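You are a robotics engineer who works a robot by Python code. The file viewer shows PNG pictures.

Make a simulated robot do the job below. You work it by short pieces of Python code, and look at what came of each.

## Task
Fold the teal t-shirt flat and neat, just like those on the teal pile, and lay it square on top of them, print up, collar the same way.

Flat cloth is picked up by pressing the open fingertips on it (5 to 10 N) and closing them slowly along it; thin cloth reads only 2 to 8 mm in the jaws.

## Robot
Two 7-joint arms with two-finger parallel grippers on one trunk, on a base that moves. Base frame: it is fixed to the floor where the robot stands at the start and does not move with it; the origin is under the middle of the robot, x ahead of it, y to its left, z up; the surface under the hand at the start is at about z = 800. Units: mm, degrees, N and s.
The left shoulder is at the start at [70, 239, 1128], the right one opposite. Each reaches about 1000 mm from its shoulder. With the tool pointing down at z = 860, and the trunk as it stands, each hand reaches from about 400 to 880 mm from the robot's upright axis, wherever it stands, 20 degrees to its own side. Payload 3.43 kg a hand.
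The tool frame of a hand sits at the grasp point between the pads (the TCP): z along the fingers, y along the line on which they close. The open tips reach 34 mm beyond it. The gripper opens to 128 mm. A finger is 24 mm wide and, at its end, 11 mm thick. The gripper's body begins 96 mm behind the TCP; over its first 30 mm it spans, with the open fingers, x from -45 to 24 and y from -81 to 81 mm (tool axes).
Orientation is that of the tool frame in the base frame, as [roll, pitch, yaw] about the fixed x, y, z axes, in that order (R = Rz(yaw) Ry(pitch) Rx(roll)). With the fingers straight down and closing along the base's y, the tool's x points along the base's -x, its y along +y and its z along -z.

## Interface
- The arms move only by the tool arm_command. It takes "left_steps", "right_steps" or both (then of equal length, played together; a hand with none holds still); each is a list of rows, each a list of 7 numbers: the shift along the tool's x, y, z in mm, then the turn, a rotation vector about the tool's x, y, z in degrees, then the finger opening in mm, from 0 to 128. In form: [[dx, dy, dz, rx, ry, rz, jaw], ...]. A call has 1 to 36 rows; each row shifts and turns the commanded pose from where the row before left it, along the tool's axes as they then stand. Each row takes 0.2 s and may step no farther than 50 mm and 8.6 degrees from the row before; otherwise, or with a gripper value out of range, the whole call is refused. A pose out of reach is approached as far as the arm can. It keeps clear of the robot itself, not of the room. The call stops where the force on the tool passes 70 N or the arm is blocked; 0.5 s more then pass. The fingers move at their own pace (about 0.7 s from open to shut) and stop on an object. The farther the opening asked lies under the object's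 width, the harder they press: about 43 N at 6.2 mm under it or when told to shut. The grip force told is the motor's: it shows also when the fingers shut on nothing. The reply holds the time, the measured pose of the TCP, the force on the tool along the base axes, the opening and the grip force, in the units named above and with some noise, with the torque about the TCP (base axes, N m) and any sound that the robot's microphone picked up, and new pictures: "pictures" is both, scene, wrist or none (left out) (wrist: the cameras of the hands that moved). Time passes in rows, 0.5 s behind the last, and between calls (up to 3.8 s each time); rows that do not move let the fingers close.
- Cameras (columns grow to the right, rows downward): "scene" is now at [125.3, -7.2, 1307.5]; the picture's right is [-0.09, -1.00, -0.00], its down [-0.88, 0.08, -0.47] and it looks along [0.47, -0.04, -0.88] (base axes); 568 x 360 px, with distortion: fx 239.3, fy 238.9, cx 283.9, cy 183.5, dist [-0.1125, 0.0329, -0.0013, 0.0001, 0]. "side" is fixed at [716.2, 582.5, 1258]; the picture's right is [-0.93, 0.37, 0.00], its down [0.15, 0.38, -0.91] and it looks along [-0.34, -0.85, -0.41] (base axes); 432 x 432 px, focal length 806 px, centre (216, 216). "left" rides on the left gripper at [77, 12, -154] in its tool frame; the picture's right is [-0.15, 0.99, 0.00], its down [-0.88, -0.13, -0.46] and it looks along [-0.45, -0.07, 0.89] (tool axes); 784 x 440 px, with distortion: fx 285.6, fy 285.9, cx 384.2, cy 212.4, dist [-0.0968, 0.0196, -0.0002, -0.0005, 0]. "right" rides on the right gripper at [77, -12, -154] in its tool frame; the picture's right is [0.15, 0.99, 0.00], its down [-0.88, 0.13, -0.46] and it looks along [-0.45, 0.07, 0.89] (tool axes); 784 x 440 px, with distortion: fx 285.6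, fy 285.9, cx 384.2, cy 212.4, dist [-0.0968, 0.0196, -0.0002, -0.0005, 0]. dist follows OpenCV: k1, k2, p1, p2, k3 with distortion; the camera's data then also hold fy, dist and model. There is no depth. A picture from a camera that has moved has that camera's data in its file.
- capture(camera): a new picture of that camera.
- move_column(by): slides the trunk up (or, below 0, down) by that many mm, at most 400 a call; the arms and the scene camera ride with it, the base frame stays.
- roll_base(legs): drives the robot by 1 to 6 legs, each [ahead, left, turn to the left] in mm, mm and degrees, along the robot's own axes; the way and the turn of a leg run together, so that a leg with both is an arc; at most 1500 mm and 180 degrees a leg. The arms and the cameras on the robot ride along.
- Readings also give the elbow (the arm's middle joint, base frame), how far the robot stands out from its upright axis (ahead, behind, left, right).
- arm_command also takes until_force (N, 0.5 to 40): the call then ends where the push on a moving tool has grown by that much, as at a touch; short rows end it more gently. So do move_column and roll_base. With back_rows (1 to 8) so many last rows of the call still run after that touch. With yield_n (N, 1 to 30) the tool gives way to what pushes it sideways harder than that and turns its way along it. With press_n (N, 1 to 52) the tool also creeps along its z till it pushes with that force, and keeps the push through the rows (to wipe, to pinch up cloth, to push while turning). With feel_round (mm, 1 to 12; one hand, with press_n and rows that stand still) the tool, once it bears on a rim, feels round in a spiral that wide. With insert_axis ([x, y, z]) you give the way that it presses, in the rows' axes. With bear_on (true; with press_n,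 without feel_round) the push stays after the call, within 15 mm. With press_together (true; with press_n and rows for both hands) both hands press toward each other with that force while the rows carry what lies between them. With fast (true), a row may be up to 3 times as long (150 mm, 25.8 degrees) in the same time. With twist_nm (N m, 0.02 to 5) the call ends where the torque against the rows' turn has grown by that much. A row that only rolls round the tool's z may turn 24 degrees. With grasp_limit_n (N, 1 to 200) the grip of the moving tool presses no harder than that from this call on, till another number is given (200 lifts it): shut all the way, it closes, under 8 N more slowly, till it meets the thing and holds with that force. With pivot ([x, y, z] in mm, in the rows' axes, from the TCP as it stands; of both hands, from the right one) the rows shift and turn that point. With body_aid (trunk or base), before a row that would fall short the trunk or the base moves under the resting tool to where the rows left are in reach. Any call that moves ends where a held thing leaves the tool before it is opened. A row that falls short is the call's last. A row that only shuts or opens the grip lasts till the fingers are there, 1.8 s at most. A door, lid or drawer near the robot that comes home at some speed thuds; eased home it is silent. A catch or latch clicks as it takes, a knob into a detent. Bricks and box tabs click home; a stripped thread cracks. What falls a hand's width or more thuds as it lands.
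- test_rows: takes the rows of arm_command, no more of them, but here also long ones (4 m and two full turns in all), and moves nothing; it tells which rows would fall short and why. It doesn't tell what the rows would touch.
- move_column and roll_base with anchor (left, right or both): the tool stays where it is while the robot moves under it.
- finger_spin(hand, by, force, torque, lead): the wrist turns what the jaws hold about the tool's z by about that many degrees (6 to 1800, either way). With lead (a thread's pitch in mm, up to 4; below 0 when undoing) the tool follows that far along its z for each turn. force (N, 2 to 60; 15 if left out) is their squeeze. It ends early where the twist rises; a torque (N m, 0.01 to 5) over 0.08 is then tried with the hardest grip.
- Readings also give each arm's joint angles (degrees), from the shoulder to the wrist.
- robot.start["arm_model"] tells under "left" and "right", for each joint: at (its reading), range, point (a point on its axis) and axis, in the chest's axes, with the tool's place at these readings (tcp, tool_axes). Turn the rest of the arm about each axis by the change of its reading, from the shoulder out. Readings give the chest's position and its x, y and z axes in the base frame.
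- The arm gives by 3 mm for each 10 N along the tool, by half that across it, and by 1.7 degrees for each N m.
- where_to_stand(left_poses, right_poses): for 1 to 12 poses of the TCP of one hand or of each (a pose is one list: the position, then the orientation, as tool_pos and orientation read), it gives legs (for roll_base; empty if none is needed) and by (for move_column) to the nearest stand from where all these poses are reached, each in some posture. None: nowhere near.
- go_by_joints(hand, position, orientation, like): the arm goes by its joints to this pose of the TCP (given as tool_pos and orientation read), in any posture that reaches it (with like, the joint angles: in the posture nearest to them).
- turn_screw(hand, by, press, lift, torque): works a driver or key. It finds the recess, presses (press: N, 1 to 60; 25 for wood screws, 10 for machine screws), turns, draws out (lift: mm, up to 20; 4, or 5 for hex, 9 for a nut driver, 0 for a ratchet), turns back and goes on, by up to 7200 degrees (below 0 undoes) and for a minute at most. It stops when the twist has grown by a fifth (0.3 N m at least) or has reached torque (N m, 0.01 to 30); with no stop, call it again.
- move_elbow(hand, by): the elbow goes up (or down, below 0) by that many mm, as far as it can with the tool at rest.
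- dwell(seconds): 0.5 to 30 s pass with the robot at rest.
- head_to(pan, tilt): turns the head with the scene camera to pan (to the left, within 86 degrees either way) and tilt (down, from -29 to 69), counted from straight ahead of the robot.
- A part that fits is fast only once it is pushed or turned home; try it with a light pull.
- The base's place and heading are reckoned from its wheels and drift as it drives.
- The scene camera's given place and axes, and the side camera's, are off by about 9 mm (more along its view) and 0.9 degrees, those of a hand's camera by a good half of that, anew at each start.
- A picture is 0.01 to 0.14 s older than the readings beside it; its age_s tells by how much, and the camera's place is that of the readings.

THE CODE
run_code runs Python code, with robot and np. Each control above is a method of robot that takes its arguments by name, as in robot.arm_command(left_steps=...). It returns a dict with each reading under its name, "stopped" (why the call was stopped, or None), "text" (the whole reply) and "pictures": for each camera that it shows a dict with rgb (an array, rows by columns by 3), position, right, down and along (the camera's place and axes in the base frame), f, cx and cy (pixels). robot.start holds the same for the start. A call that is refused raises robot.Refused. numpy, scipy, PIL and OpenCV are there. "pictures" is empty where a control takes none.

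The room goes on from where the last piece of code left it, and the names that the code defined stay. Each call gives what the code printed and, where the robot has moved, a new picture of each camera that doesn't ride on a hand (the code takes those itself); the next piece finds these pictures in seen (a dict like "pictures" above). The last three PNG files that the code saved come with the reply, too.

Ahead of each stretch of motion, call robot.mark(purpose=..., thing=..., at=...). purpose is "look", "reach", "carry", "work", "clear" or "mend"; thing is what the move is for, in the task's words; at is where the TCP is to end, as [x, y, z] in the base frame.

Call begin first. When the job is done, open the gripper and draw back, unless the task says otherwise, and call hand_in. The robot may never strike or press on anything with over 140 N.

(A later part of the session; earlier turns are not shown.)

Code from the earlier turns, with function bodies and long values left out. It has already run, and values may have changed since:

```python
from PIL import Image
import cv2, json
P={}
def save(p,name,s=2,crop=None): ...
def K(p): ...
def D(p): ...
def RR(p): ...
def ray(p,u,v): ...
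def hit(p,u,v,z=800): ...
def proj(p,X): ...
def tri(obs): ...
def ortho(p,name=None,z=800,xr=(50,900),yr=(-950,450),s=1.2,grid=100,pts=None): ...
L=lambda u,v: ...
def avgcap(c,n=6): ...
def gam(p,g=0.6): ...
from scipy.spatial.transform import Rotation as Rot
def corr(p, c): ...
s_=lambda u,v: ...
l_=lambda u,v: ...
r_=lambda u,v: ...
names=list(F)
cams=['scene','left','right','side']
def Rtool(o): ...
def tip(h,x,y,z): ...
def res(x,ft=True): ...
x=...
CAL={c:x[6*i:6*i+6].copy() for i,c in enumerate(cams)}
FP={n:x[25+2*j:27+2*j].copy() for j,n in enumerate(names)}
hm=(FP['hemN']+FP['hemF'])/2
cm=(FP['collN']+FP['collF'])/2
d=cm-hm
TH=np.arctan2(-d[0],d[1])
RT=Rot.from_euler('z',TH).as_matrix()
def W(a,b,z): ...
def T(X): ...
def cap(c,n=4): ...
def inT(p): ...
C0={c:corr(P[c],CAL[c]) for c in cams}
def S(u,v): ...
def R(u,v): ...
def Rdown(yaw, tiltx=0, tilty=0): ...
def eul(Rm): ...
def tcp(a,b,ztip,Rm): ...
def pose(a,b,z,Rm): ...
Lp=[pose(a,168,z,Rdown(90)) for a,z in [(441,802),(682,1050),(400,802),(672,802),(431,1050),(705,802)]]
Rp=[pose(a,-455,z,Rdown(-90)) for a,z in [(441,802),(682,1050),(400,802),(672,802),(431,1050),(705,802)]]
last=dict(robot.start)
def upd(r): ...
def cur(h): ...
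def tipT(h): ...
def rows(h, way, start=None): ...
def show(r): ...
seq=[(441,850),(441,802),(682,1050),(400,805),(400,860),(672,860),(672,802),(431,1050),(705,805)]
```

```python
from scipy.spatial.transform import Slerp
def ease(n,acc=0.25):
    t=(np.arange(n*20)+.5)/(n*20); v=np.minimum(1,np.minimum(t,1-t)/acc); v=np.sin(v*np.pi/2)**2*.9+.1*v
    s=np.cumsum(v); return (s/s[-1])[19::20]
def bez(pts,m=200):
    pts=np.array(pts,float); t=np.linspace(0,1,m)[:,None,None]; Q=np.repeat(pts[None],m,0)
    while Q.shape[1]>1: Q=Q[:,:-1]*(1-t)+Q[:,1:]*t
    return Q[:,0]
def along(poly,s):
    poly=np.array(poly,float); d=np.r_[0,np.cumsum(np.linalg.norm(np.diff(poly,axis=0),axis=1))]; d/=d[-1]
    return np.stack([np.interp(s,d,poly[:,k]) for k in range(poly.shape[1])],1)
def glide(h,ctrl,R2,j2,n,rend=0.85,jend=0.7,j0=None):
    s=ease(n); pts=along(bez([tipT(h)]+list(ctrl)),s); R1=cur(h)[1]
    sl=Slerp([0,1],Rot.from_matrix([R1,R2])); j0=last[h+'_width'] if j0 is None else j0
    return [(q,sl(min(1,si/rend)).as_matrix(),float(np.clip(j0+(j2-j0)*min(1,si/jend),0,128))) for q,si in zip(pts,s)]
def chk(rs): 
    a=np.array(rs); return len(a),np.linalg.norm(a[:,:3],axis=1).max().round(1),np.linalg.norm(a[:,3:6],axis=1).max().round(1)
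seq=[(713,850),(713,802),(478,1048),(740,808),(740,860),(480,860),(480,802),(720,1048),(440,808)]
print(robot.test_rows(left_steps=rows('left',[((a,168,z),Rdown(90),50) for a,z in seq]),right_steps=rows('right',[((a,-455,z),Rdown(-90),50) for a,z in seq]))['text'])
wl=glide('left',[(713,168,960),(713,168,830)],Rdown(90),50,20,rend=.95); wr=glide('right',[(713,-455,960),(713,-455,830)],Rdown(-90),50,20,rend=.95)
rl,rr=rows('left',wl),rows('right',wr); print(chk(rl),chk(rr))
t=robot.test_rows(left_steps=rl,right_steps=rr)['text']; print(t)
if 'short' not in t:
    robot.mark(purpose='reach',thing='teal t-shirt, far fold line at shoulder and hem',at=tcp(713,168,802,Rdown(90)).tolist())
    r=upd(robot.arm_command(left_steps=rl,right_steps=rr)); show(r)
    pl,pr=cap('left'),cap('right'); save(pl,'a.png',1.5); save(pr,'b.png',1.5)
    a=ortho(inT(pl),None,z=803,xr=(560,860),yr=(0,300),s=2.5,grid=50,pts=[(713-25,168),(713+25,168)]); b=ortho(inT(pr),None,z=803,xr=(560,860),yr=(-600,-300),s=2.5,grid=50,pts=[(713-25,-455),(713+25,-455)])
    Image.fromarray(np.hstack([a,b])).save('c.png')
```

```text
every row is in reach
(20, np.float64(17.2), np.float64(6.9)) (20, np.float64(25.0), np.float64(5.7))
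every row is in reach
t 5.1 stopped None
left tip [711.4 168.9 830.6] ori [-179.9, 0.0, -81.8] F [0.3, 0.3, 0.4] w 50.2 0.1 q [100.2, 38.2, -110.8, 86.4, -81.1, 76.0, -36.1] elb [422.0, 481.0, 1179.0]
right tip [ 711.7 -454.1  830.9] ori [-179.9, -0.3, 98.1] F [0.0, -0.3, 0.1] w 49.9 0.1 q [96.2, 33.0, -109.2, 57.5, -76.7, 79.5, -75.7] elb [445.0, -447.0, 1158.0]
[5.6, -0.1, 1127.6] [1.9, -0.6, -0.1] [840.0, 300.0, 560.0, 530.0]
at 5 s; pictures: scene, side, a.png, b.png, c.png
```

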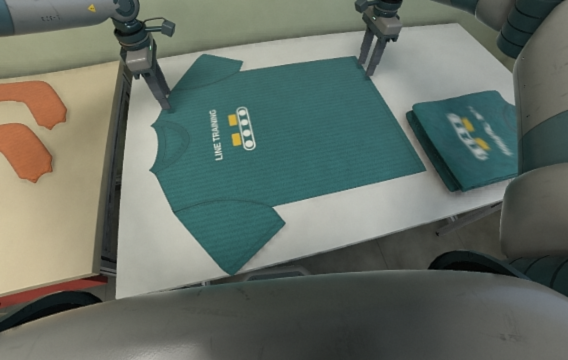

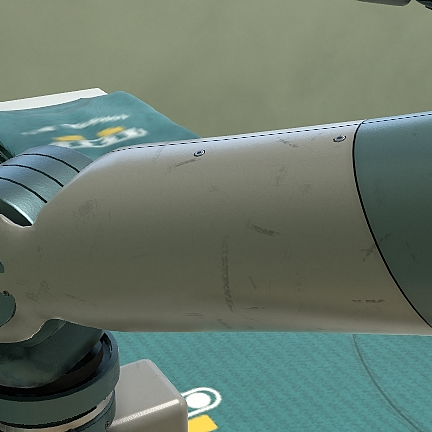

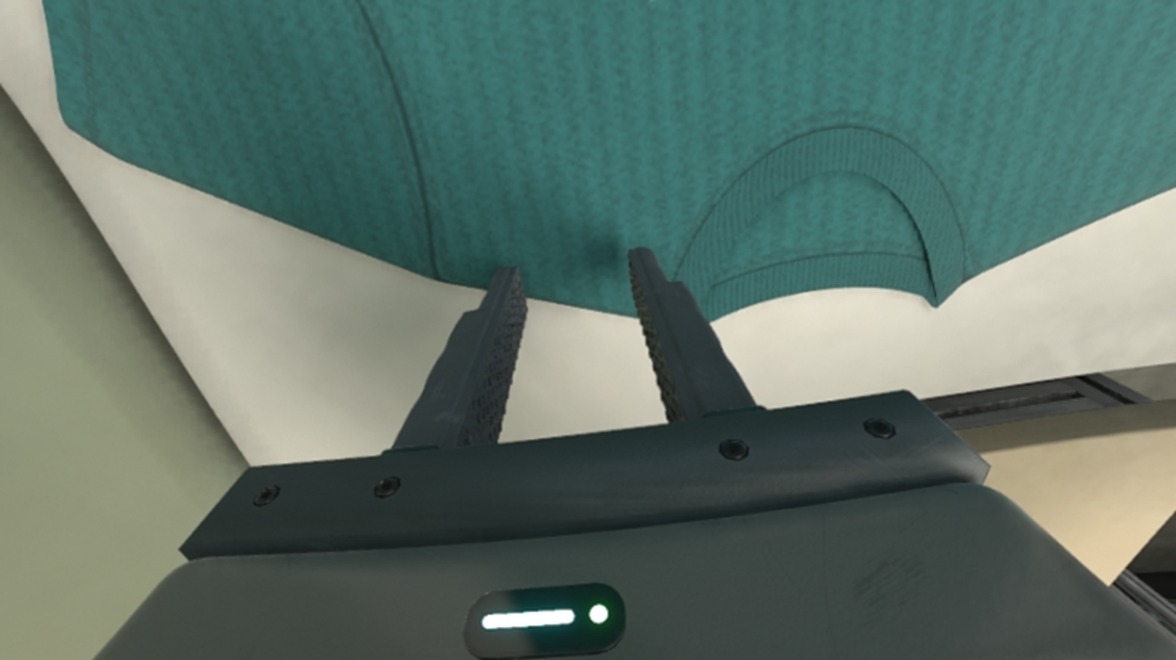

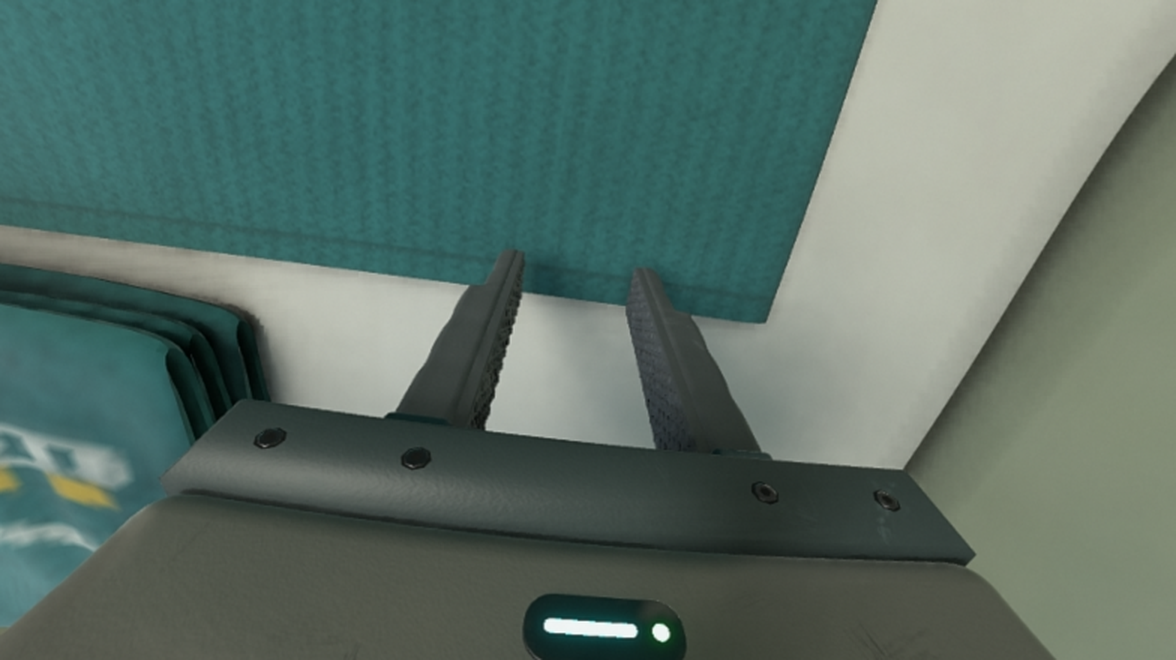

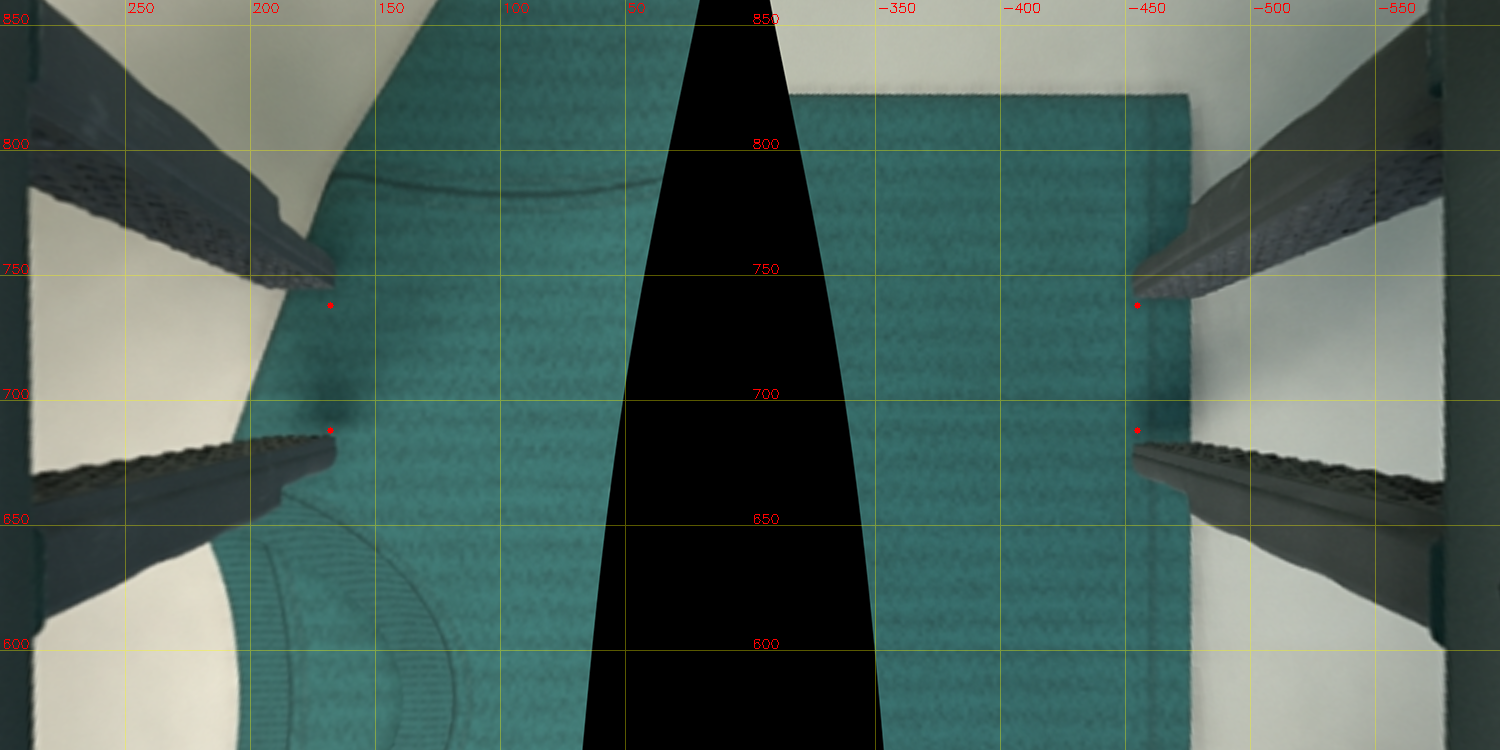

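```python
wl=glide('left',[(714,170,808)],Rdown(90),50,3,j0=50); wr=glide('right',[(714,-456,808)],Rdown(-90),50,3,j0=50)
r=upd(robot.arm_command(left_steps=rows('left',wl),right_steps=rows('right',wr))); show(r)
z=[[0,0,0,0,0,0,50]]*5
r=upd(robot.arm_command(left_steps=z,right_steps=z,press_n=7)); show(r); print(r['text'])
```

```text
t 6.2 stopped None
left tip [713.9 169.3 808.1] ori [-180.0, 0.0, -81.8] F [-0.5, -1.0, 1.1] w 50.2 0.0 q [99.0, 37.6, -112.4, 85.5, -81.5, 73.6, -36.5] elb [425.0, 477.0, 1171.0]
right tip [ 714.1 -456.3  808.3] ori [179.8, 0.3, 98.1] F [-0.2, 0.3, 0.4] w 49.9 0.1 q [94.5, 32.6, -109.5, 56.8, -77.7, 77.6, -75.8] elb [447.0, -444.0, 1146.0]
[5.7, -0.1, 1127.1] [1.9, -0.6, -0.1] [840.0, 300.0, 560.0, 520.0]
t 7.7 stopped None
left tip [714.1 169.7 802.1] ori [-179.9, -0.1, -81.8] F [-0.3, 0.2, 7.9] w 50.2 0.1 q [98.2, 37.5, -112.4, 84.9, -81.8, 73.1, -36.8] elb [426.0, 476.0, 1166.0]
right tip [ 714.3 -456.3  802.9] ori [179.7, 0.3, 98.1] F [-0.9, -0.1, 6.2] w 49.9 0.1 q [93.8, 32.3, -109.5, 56.1, -77.8, 77.1, -76.1] elb [449.0, -442.0, 1142.0]
[4.1, -0.1, 1127.2] [1.9, -0.6, -0.1] [840.0, 300.0, 560.0, 520.0]
time: 7.7
left_tool_pos: [682.6, 269.6, 836.1]
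left_orientation: [-179.9, -0.1, -81.8]
left_contact_force: [-0.3, 0.2, 7.9]
left_mean force: [-0.03, -0.08, 2.79]
left_moment: [0.03, 0.1, 0.01]
left_width: 50.2
left_grasp_force: 0.1
left_joint angles: [98.2, 37.5, -112.4, 84.9, -81.8, 73.1, -36.8]
left_elbow: [426.0, 476.0, 1166.0]
right_tool_pos: [771.8, -349.9, 836.9]
right_orientation: [179.7, 0.3, 98.1]
right_contact_force: [-0.9, -0.1, 6.2]
right_mean force: [-0.31, -0.08, 3.6]
right_moment: [-0.02, -0.01, 0.01]
right_width: 49.9
right_grasp_force: 0.1
right_joint angles: [93.8, 32.3, -109.5, 56.1, -77.8, 77.1, -76.1]
right_elbow: [449.0, -442.0, 1142.0]
left joints allow a turn about the tool's z of: [130.0, -220.0]
right joints allow a turn about the tool's z of: [250.0, -90.0]
trunk travel left (down, up): [-608.0, 332.0]
robot x, y, heading: [1.9, -0.6, -0.1]
stands out: [840.0, 300.0, 560.0, 520.0]
chest position: [4.1, -0.1, 1127.2]
chest axes: [[1.0, 0.0, -0.0035], [0.0, 1.0, 0.0], [0.0035, 0.0, 1.0]]
head pan, tilt: [-5.3, 61.9]
at 8 s; pictures: scene, side
```

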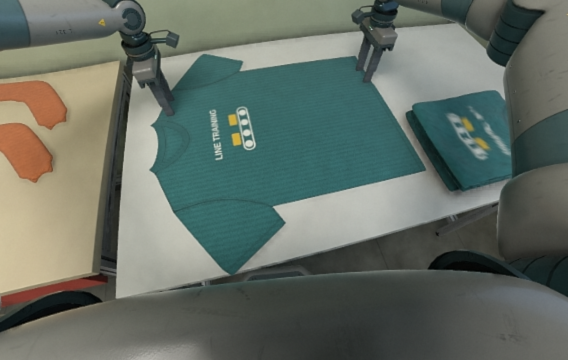

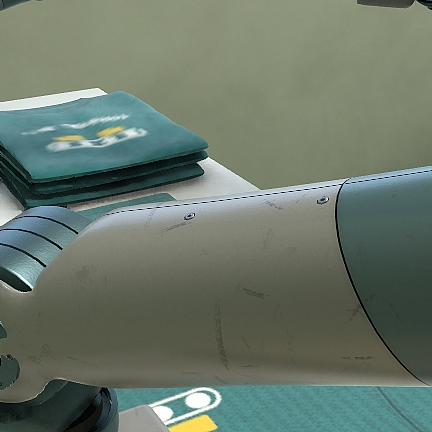

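```python
robot.mark(purpose='work',thing='teal t-shirt, pinch the far fold line',at=last['left_tool_pos'])
z=[[0,0,0,0,0,0,j] for j in (44,38,32,26,20,14,7,0)]
r=upd(robot.arm_command(left_steps=z,right_steps=z,press_n=7)); show(r)
def wrists(s=1.0):
    pl,pr=cap('left',2),cap('right',2)
    Image.fromarray(np.vstack([gam(pl,.8)['rgb'],gam(pr,.8)['rgb']])).resize((int(784*1.4),int(880*1.4)),Image.LANCZOS).save('w.png'); return pl,pr
pl,pr=wrists(); ps=cap('scene'); save(gam(ps,.8),'s.png',3,(60,0,568,310))
```

```text
t 15.7 stopped None
left tip [714.6 168.7 802.2] ori [180.0, -0.3, -81.7] F [-0.5, -0.5, 6.7] w 4.0 43.0 q [98.1, 37.4, -112.2, 84.8, -81.6, 73.1, -36.9] elb [427.0, 476.0, 1166.0]
right tip [ 714.4 -455.9  802.9] ori [179.7, 0.2, 98.4] F [0.3, 0.8, 7.1] w 6.2 4.5 q [93.8, 32.3, -109.3, 56.1, -77.8, 77.1, -76.4] elb [448.0, -443.0, 1142.0]
[4.0, -0.1, 1127.1] [1.9, -0.6, -0.1] [840.0, 300.0, 560.0, 520.0]
at 16 s; pictures: scene, side, w.png, s.png
```

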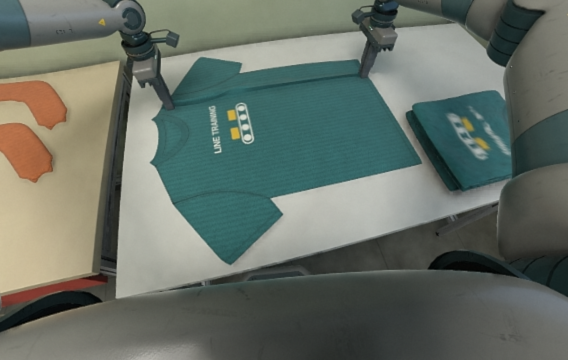

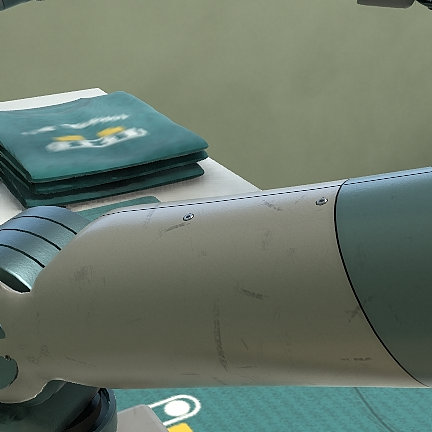

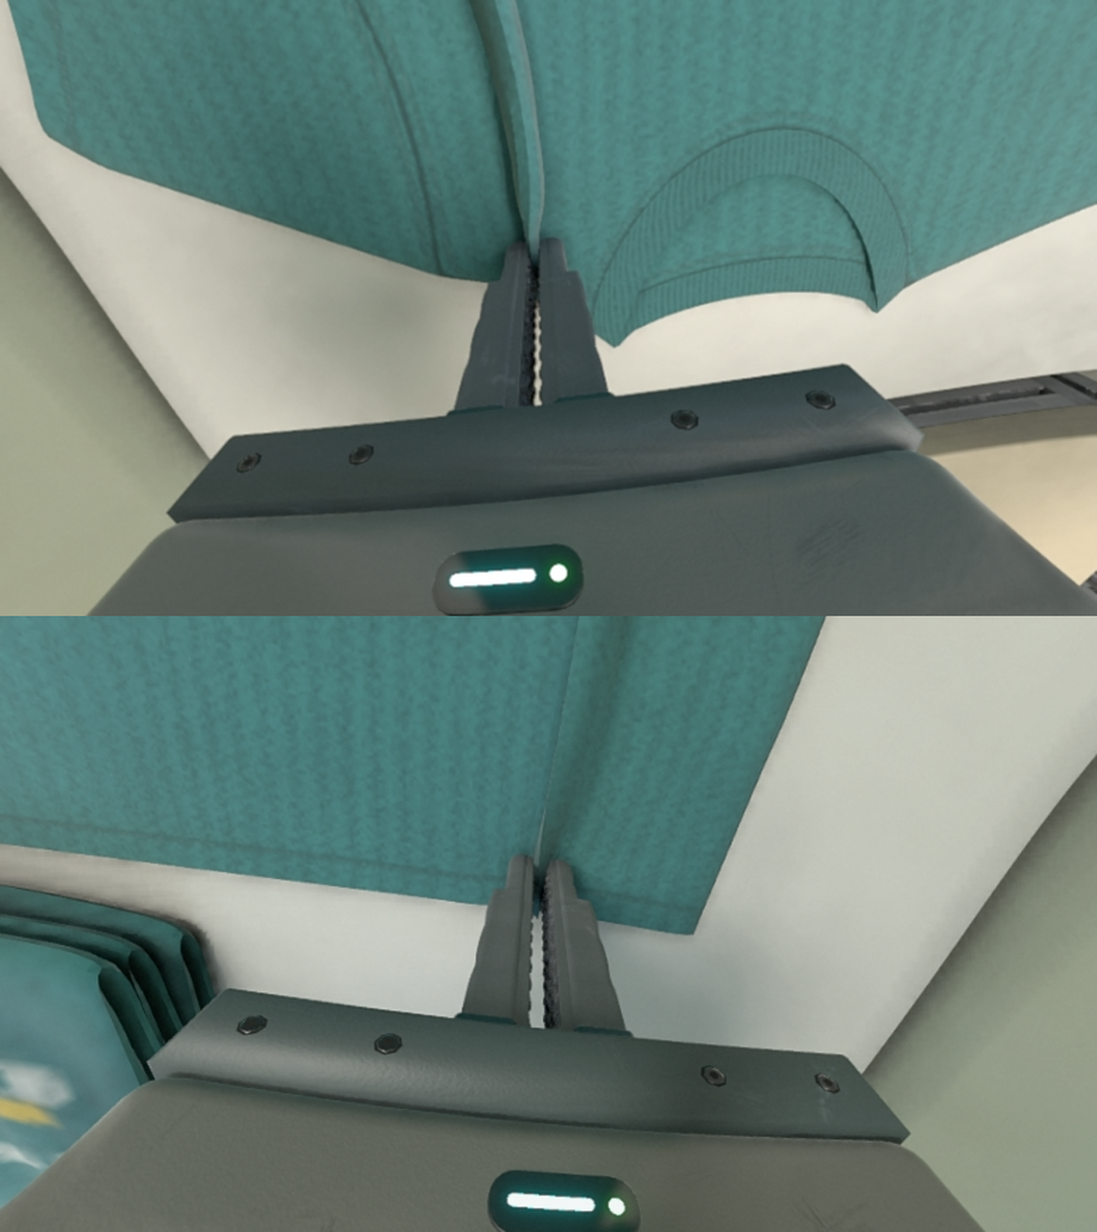

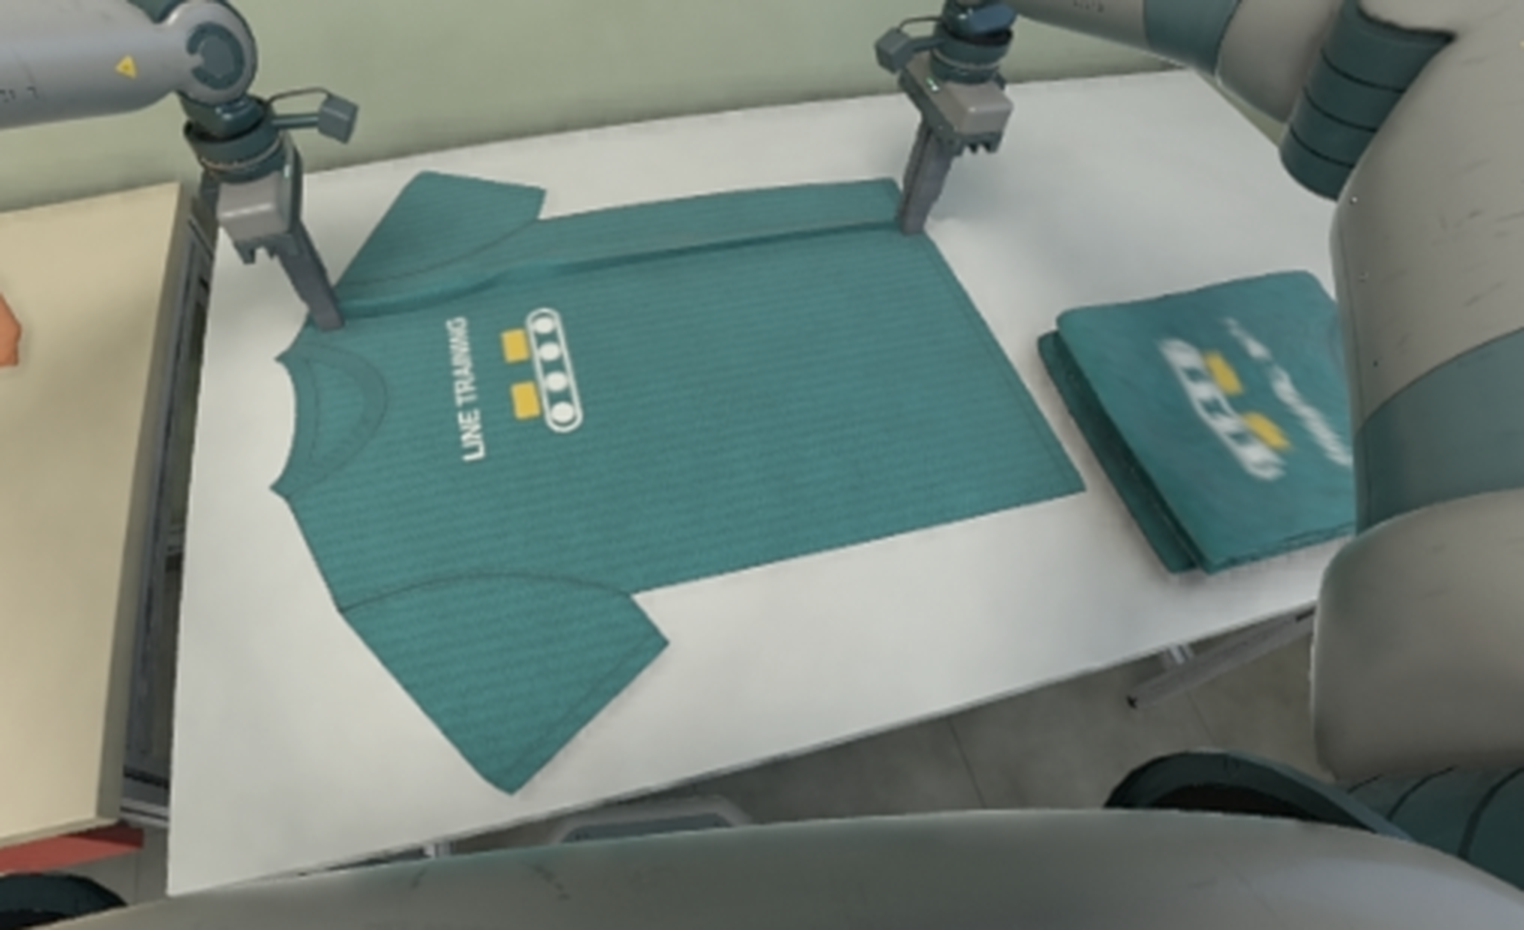

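```python
robot.mark(purpose='work',thing='teal t-shirt, fold the far side under',at=tcp(490,170,1042,Rdown(90)).tolist())
def both(cl,cr,Rl,Rr,j,n,pre=0,j0=None,test=True,**kw):
    gk={k:kw.pop(k) for k in ('rend','jend') if k in kw}
    rl=rows('left',glide('left',cl,Rl,j,n,j0=j0,**gk)); rr=rows('right',glide('right',cr,Rr,j,n,j0=j0,**gk))
    z=[[0,0,0,0,0,0,j if j0 is None else j0]]*pre; rl=z+rl; rr=z+rr
    print(chk(rl),chk(rr))
    if test:
        t=robot.test_rows(left_steps=rl,right_steps=rr)['text']
        if 'short' in t: print(t); return None
    r=upd(robot.arm_command(left_steps=rl,right_steps=rr,**kw)); show(r); return r
r=both([(705,170,840),(600,170,930),(490,170,1042)],[(705,-457,840),(600,-457,930),(490,-457,1042)],Rdown(90),Rdown(-90),0,18,pre=1,j0=0)
pl,pr=wrists(); ps=cap('scene'); save(gam(ps,.8),'s.png',2.5)
```

```text
(19, np.float64(24.4), np.float64(0.0)) (19, np.float64(24.4), np.float64(0.0))
t 20.5 stopped None
left tip [ 490.4  169.4 1037.9] ori [179.9, 0.3, -81.7] F [0.6, 0.2, -0.6] w 4.0 43.1 q [125.1, 49.7, -102.9, 123.4, -63.7, 90.3, -10.5] elb [321.0, 546.0, 1295.0]
right tip [ 490.5 -456.5 1039.2] ori [-179.7, 0.1, 97.9] F [-0.3, 0.9, -0.6] w 4.0 42.8 q [122.1, 58.6, -105.4, 103.4, -71.3, 98.3, -54.0] elb [286.0, -589.0, 1254.0]
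[4.1, -0.6, 1127.7] [1.9, -0.6, -0.1] [620.0, 300.0, 620.0, 670.0]
at 21 s; pictures: scene, side, w.png, s.png
```

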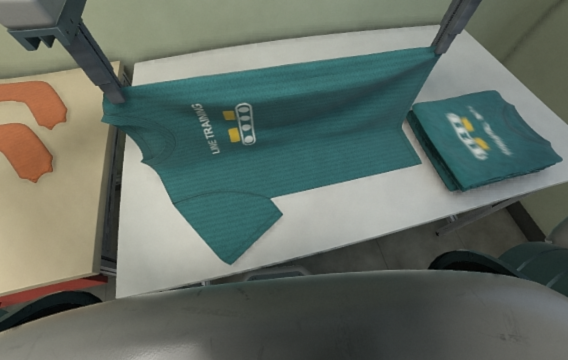

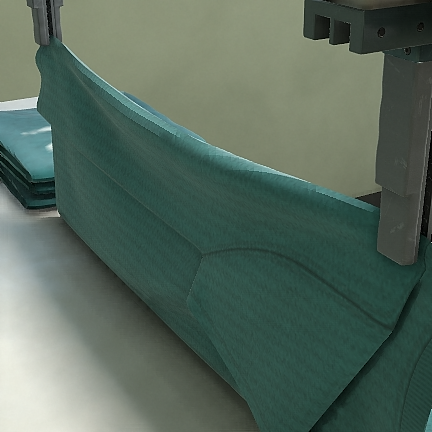

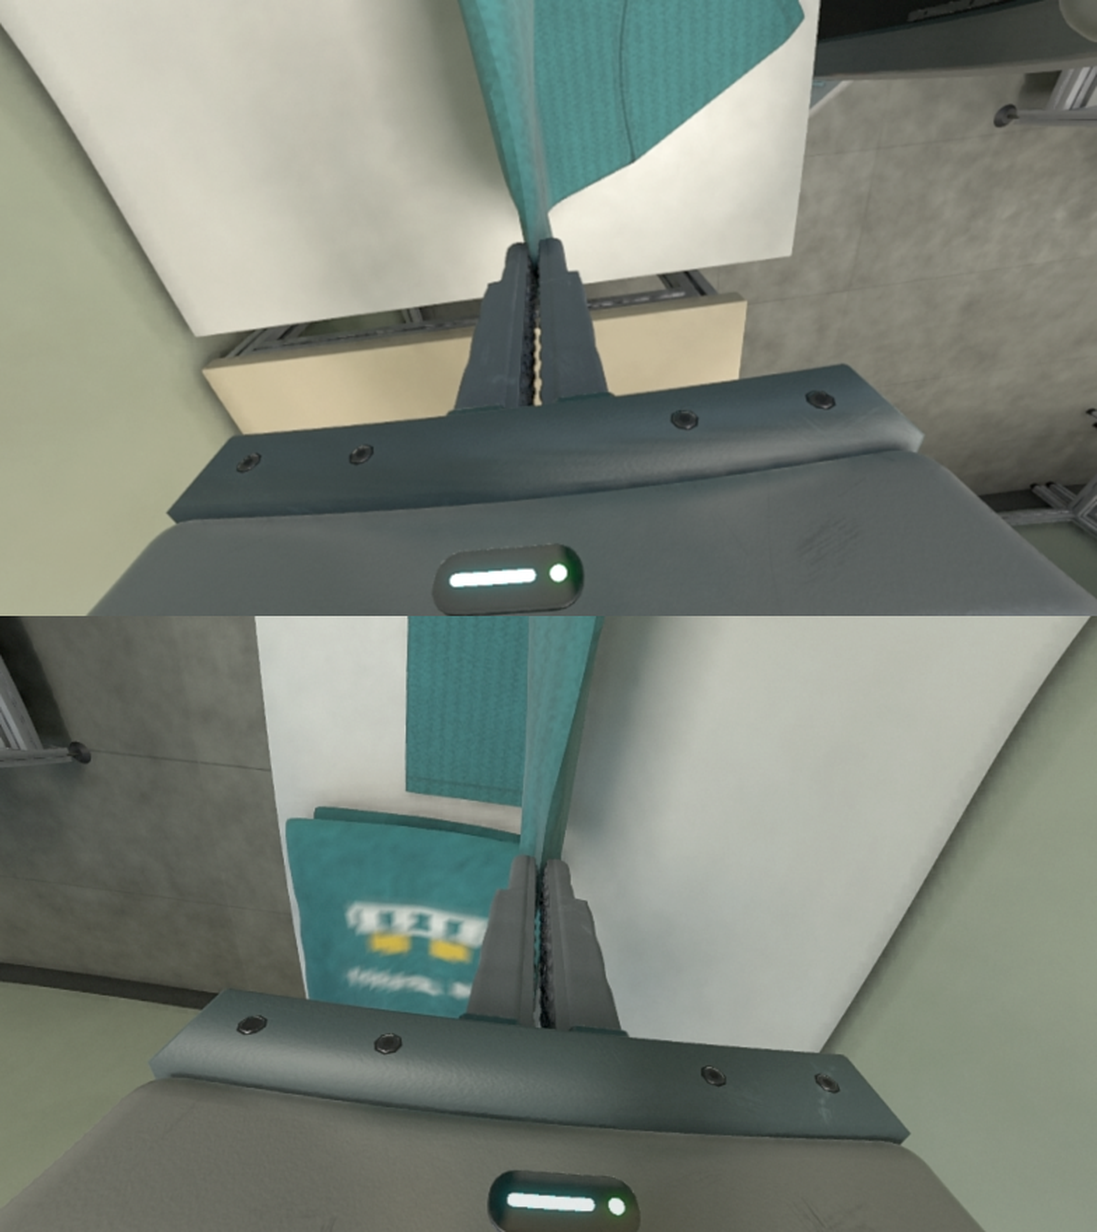

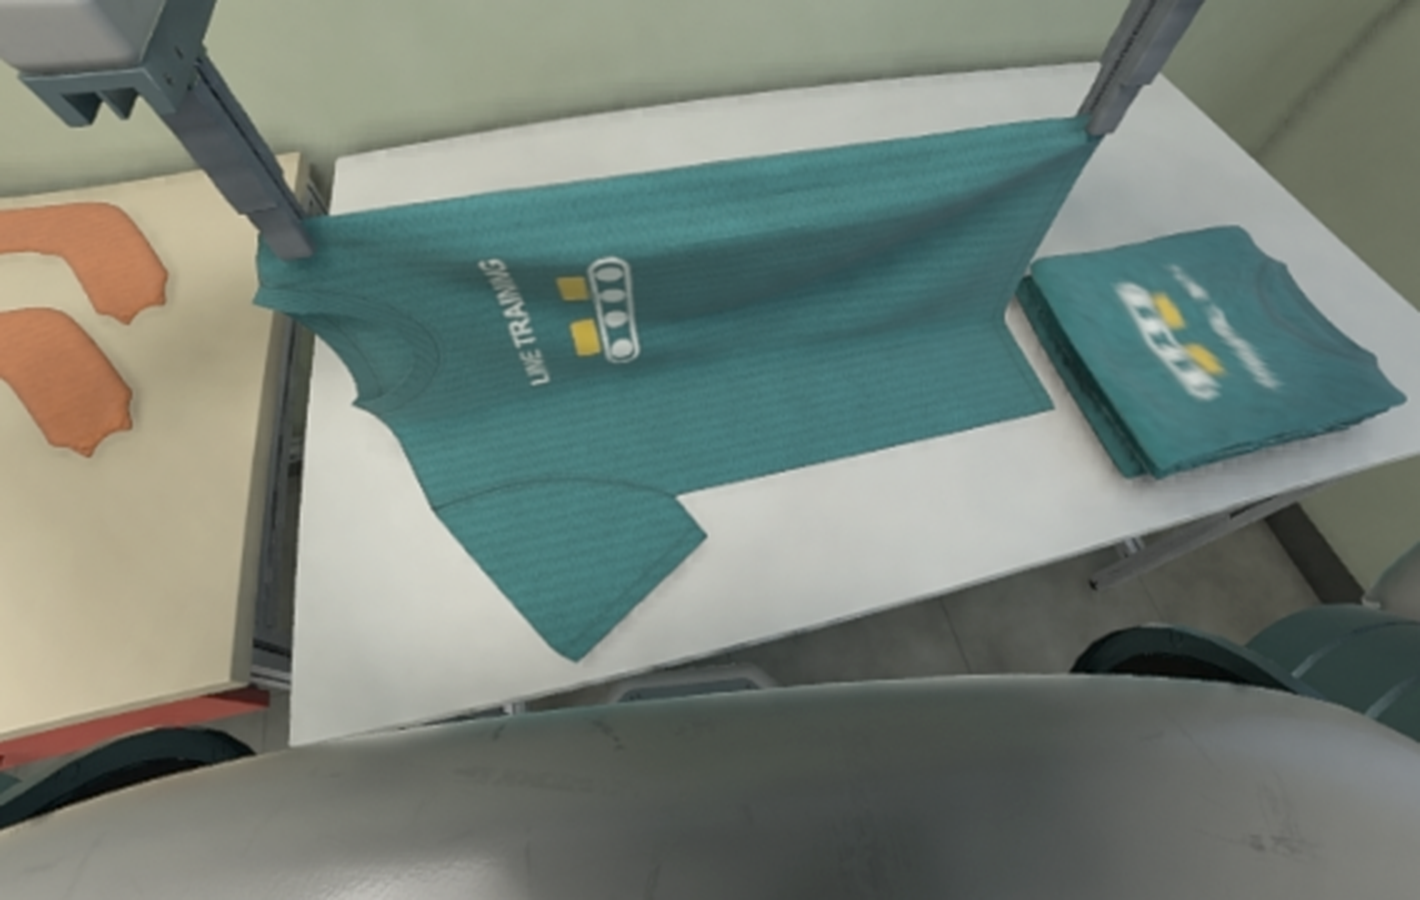

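```python
pd=cap('side'); 
def ortho_v(p,a,name,yr=(-520,260),zr=(780,1100),s=2):
    # picture mapped on the upright plane at table coordinate a
    q=inT(p); ys=np.arange(yr[1],yr[0],-1/s); zs=np.arange(zr[1],zr[0],-1/s); Y,Z=np.meshgrid(ys,zs)
    uv=proj(q,np.stack([np.full(Y.size,a),Y.ravel(),Z.ravel()],1)).astype(np.float32)
    im=cv2.remap(gam(q,.7)['rgb'],uv[:,0].reshape(Y.shape),uv[:,1].reshape(Y.shape),cv2.INTER_CUBIC)
    for z in range(800,zr[1],50): cv2.line(im,(0,int((zr[1]-z)*s)),(im.shape[1],int((zr[1]-z)*s)),(255,255,0),1); cv2.putText(im,str(z),(2,int((zr[1]-z)*s)-2),0,.45,(255,0,0),1)
    for y in range(int(np.ceil(yr[0]/100))*100,yr[1],100): cv2.line(im,(int((yr[1]-y)*s),0),(int((yr[1]-y)*s),im.shape[0]),(255,255,0),1); cv2.putText(im,str(y),(int((yr[1]-y)*s)+2,12),0,.45,(255,0,0),1)
    if name: Image.fromarray(im).save(name)
    return im
Image.fromarray(np.vstack([ortho_v(pd,494,None),ortho_v(ps,488,None)])).save('v.png')
```

```text
at 21 s; pictures: v.png
```

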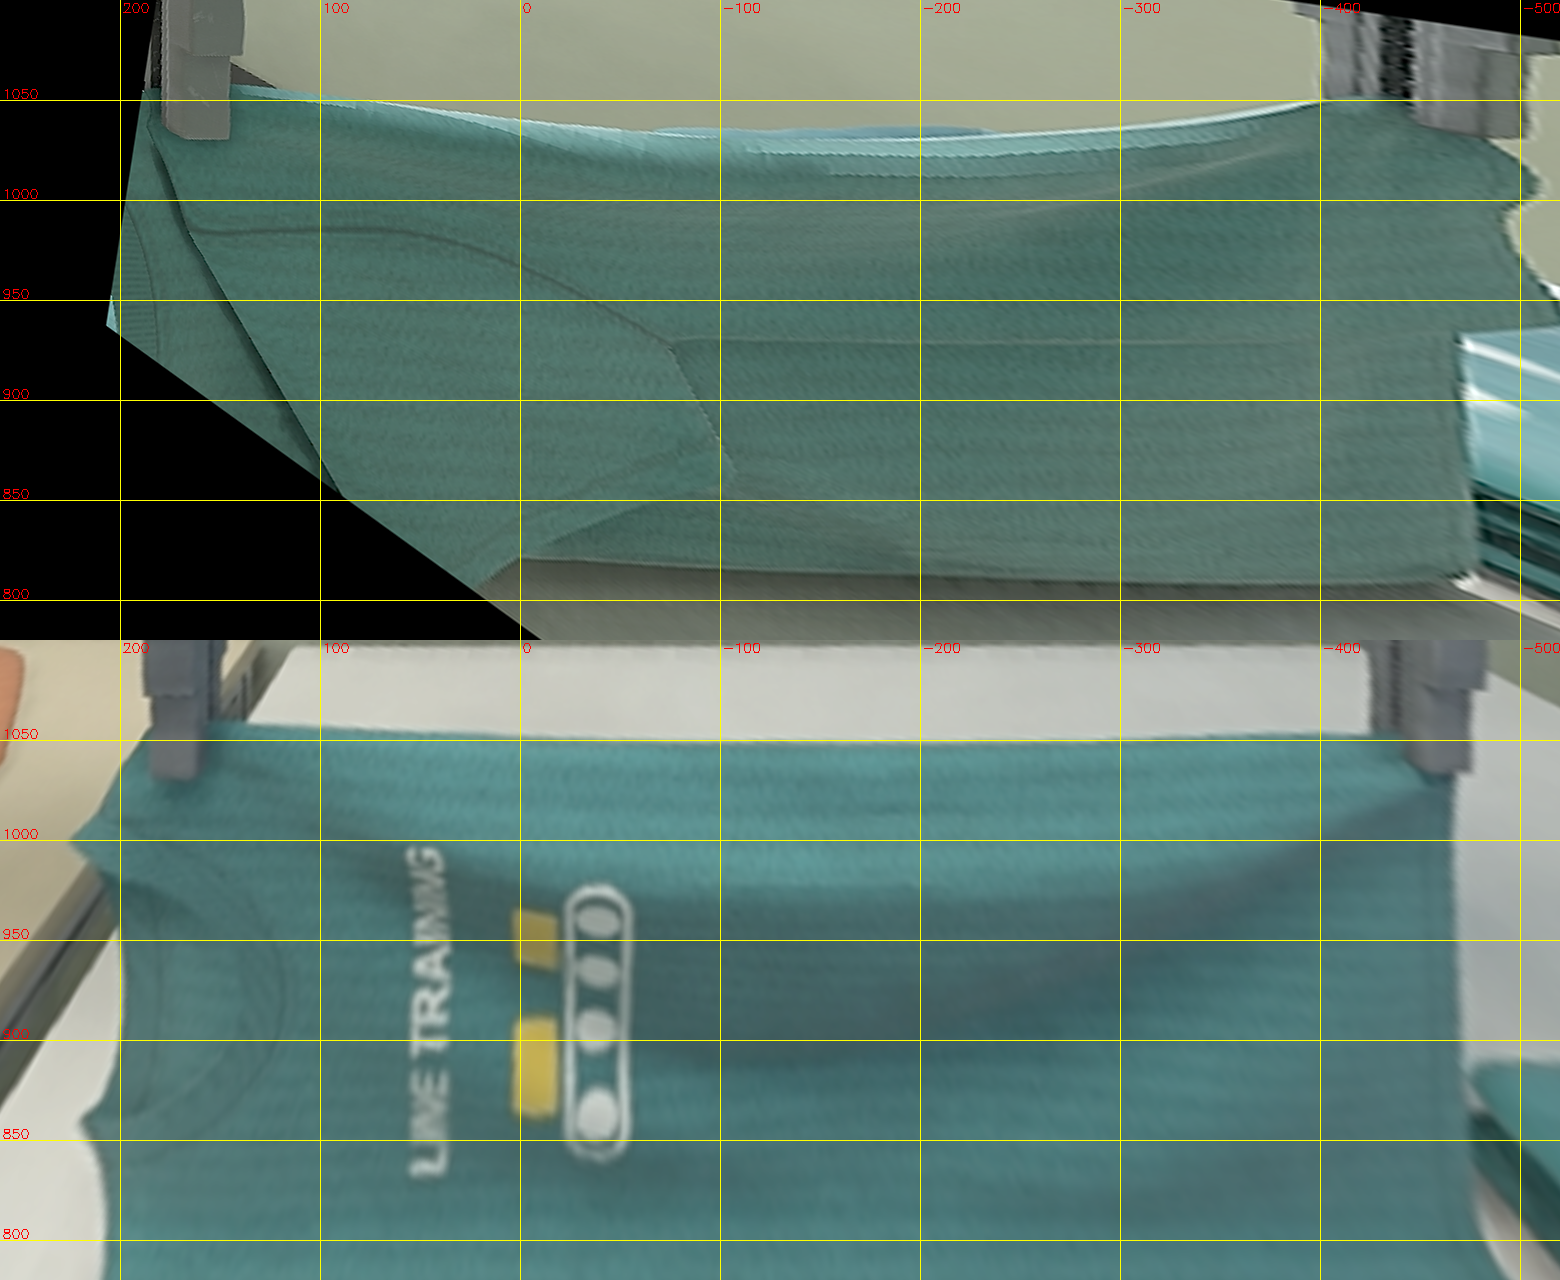

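```python
robot.mark(purpose='work',thing='teal t-shirt, fold the far side under',at=tcp(750,171,811,Rdown(90)).tolist())
def path(h,poly,Rs,js,n,acc=.2):
    s=ease(n,acc); pts=along(poly,s); sl=Slerp(np.linspace(0,1,len(Rs)+1),Rot.from_matrix([cur(h)[1]]+list(Rs)))
    return [(q,sl(min(si,1)).as_matrix(),js) for q,si in zip(pts,s)]
def go(wl,wr,test=True,**kw):
    rl,rr=rows('left',wl),rows('right',wr); print(chk(rl),chk(rr))
    if test:
        t=robot.test_rows(left_steps=rl,right_steps=rr)['text']
        if 'short' in t: print(t); return None
    r=upd(robot.arm_command(left_steps=rl,right_steps=rr,**kw)); show(r); return r
def lay(h,b):
    p0=tipT(h); return np.vstack([bez([p0,(484,b,1068),(520,b,1030)],30),bez([(520,b,1030),(700,b,850),(725,b,826),(750,b,811)],60)])
r=go(path('left',lay('left',172.5),[Rdown(90)],0,26),path('right',lay('right',-459.5),[Rdown(-90)],0,26))
pl,pr=wrists(); ps=cap('scene'); ortho(gam(inT(ps),.8),'s.png',z=805,xr=(150,950),yr=(-700,350),s=1.4,grid=50)
```

```text
(26, np.float64(17.7), np.float64(0.0)) (26, np.float64(17.7), np.float64(0.0))
t 27.2 stopped None
left tip [749.3 171.7 810.8] ori [179.8, 0.2, -82.1] F [-0.3, -0.5, 0.0] w 4.0 42.8 q [97.5, 34.5, -111.0, 76.0, -79.9, 75.5, -43.0] elb [439.0, 457.0, 1164.0]
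right tip [ 750.2 -459.5  811.1] ori [-179.9, 0.1, 98.3] F [-0.4, 0.7, 0.9] w 4.0 42.9 q [91.7, 25.3, -106.7, 39.9, -76.8, 80.9, -84.9] elb [471.0, -394.0, 1130.0]
[5.7, -0.0, 1127.2] [1.9, -0.6, -0.1] [880.0, 300.0, 540.0, 470.0]
at 27 s; pictures: scene, side, w.png, s.png
```

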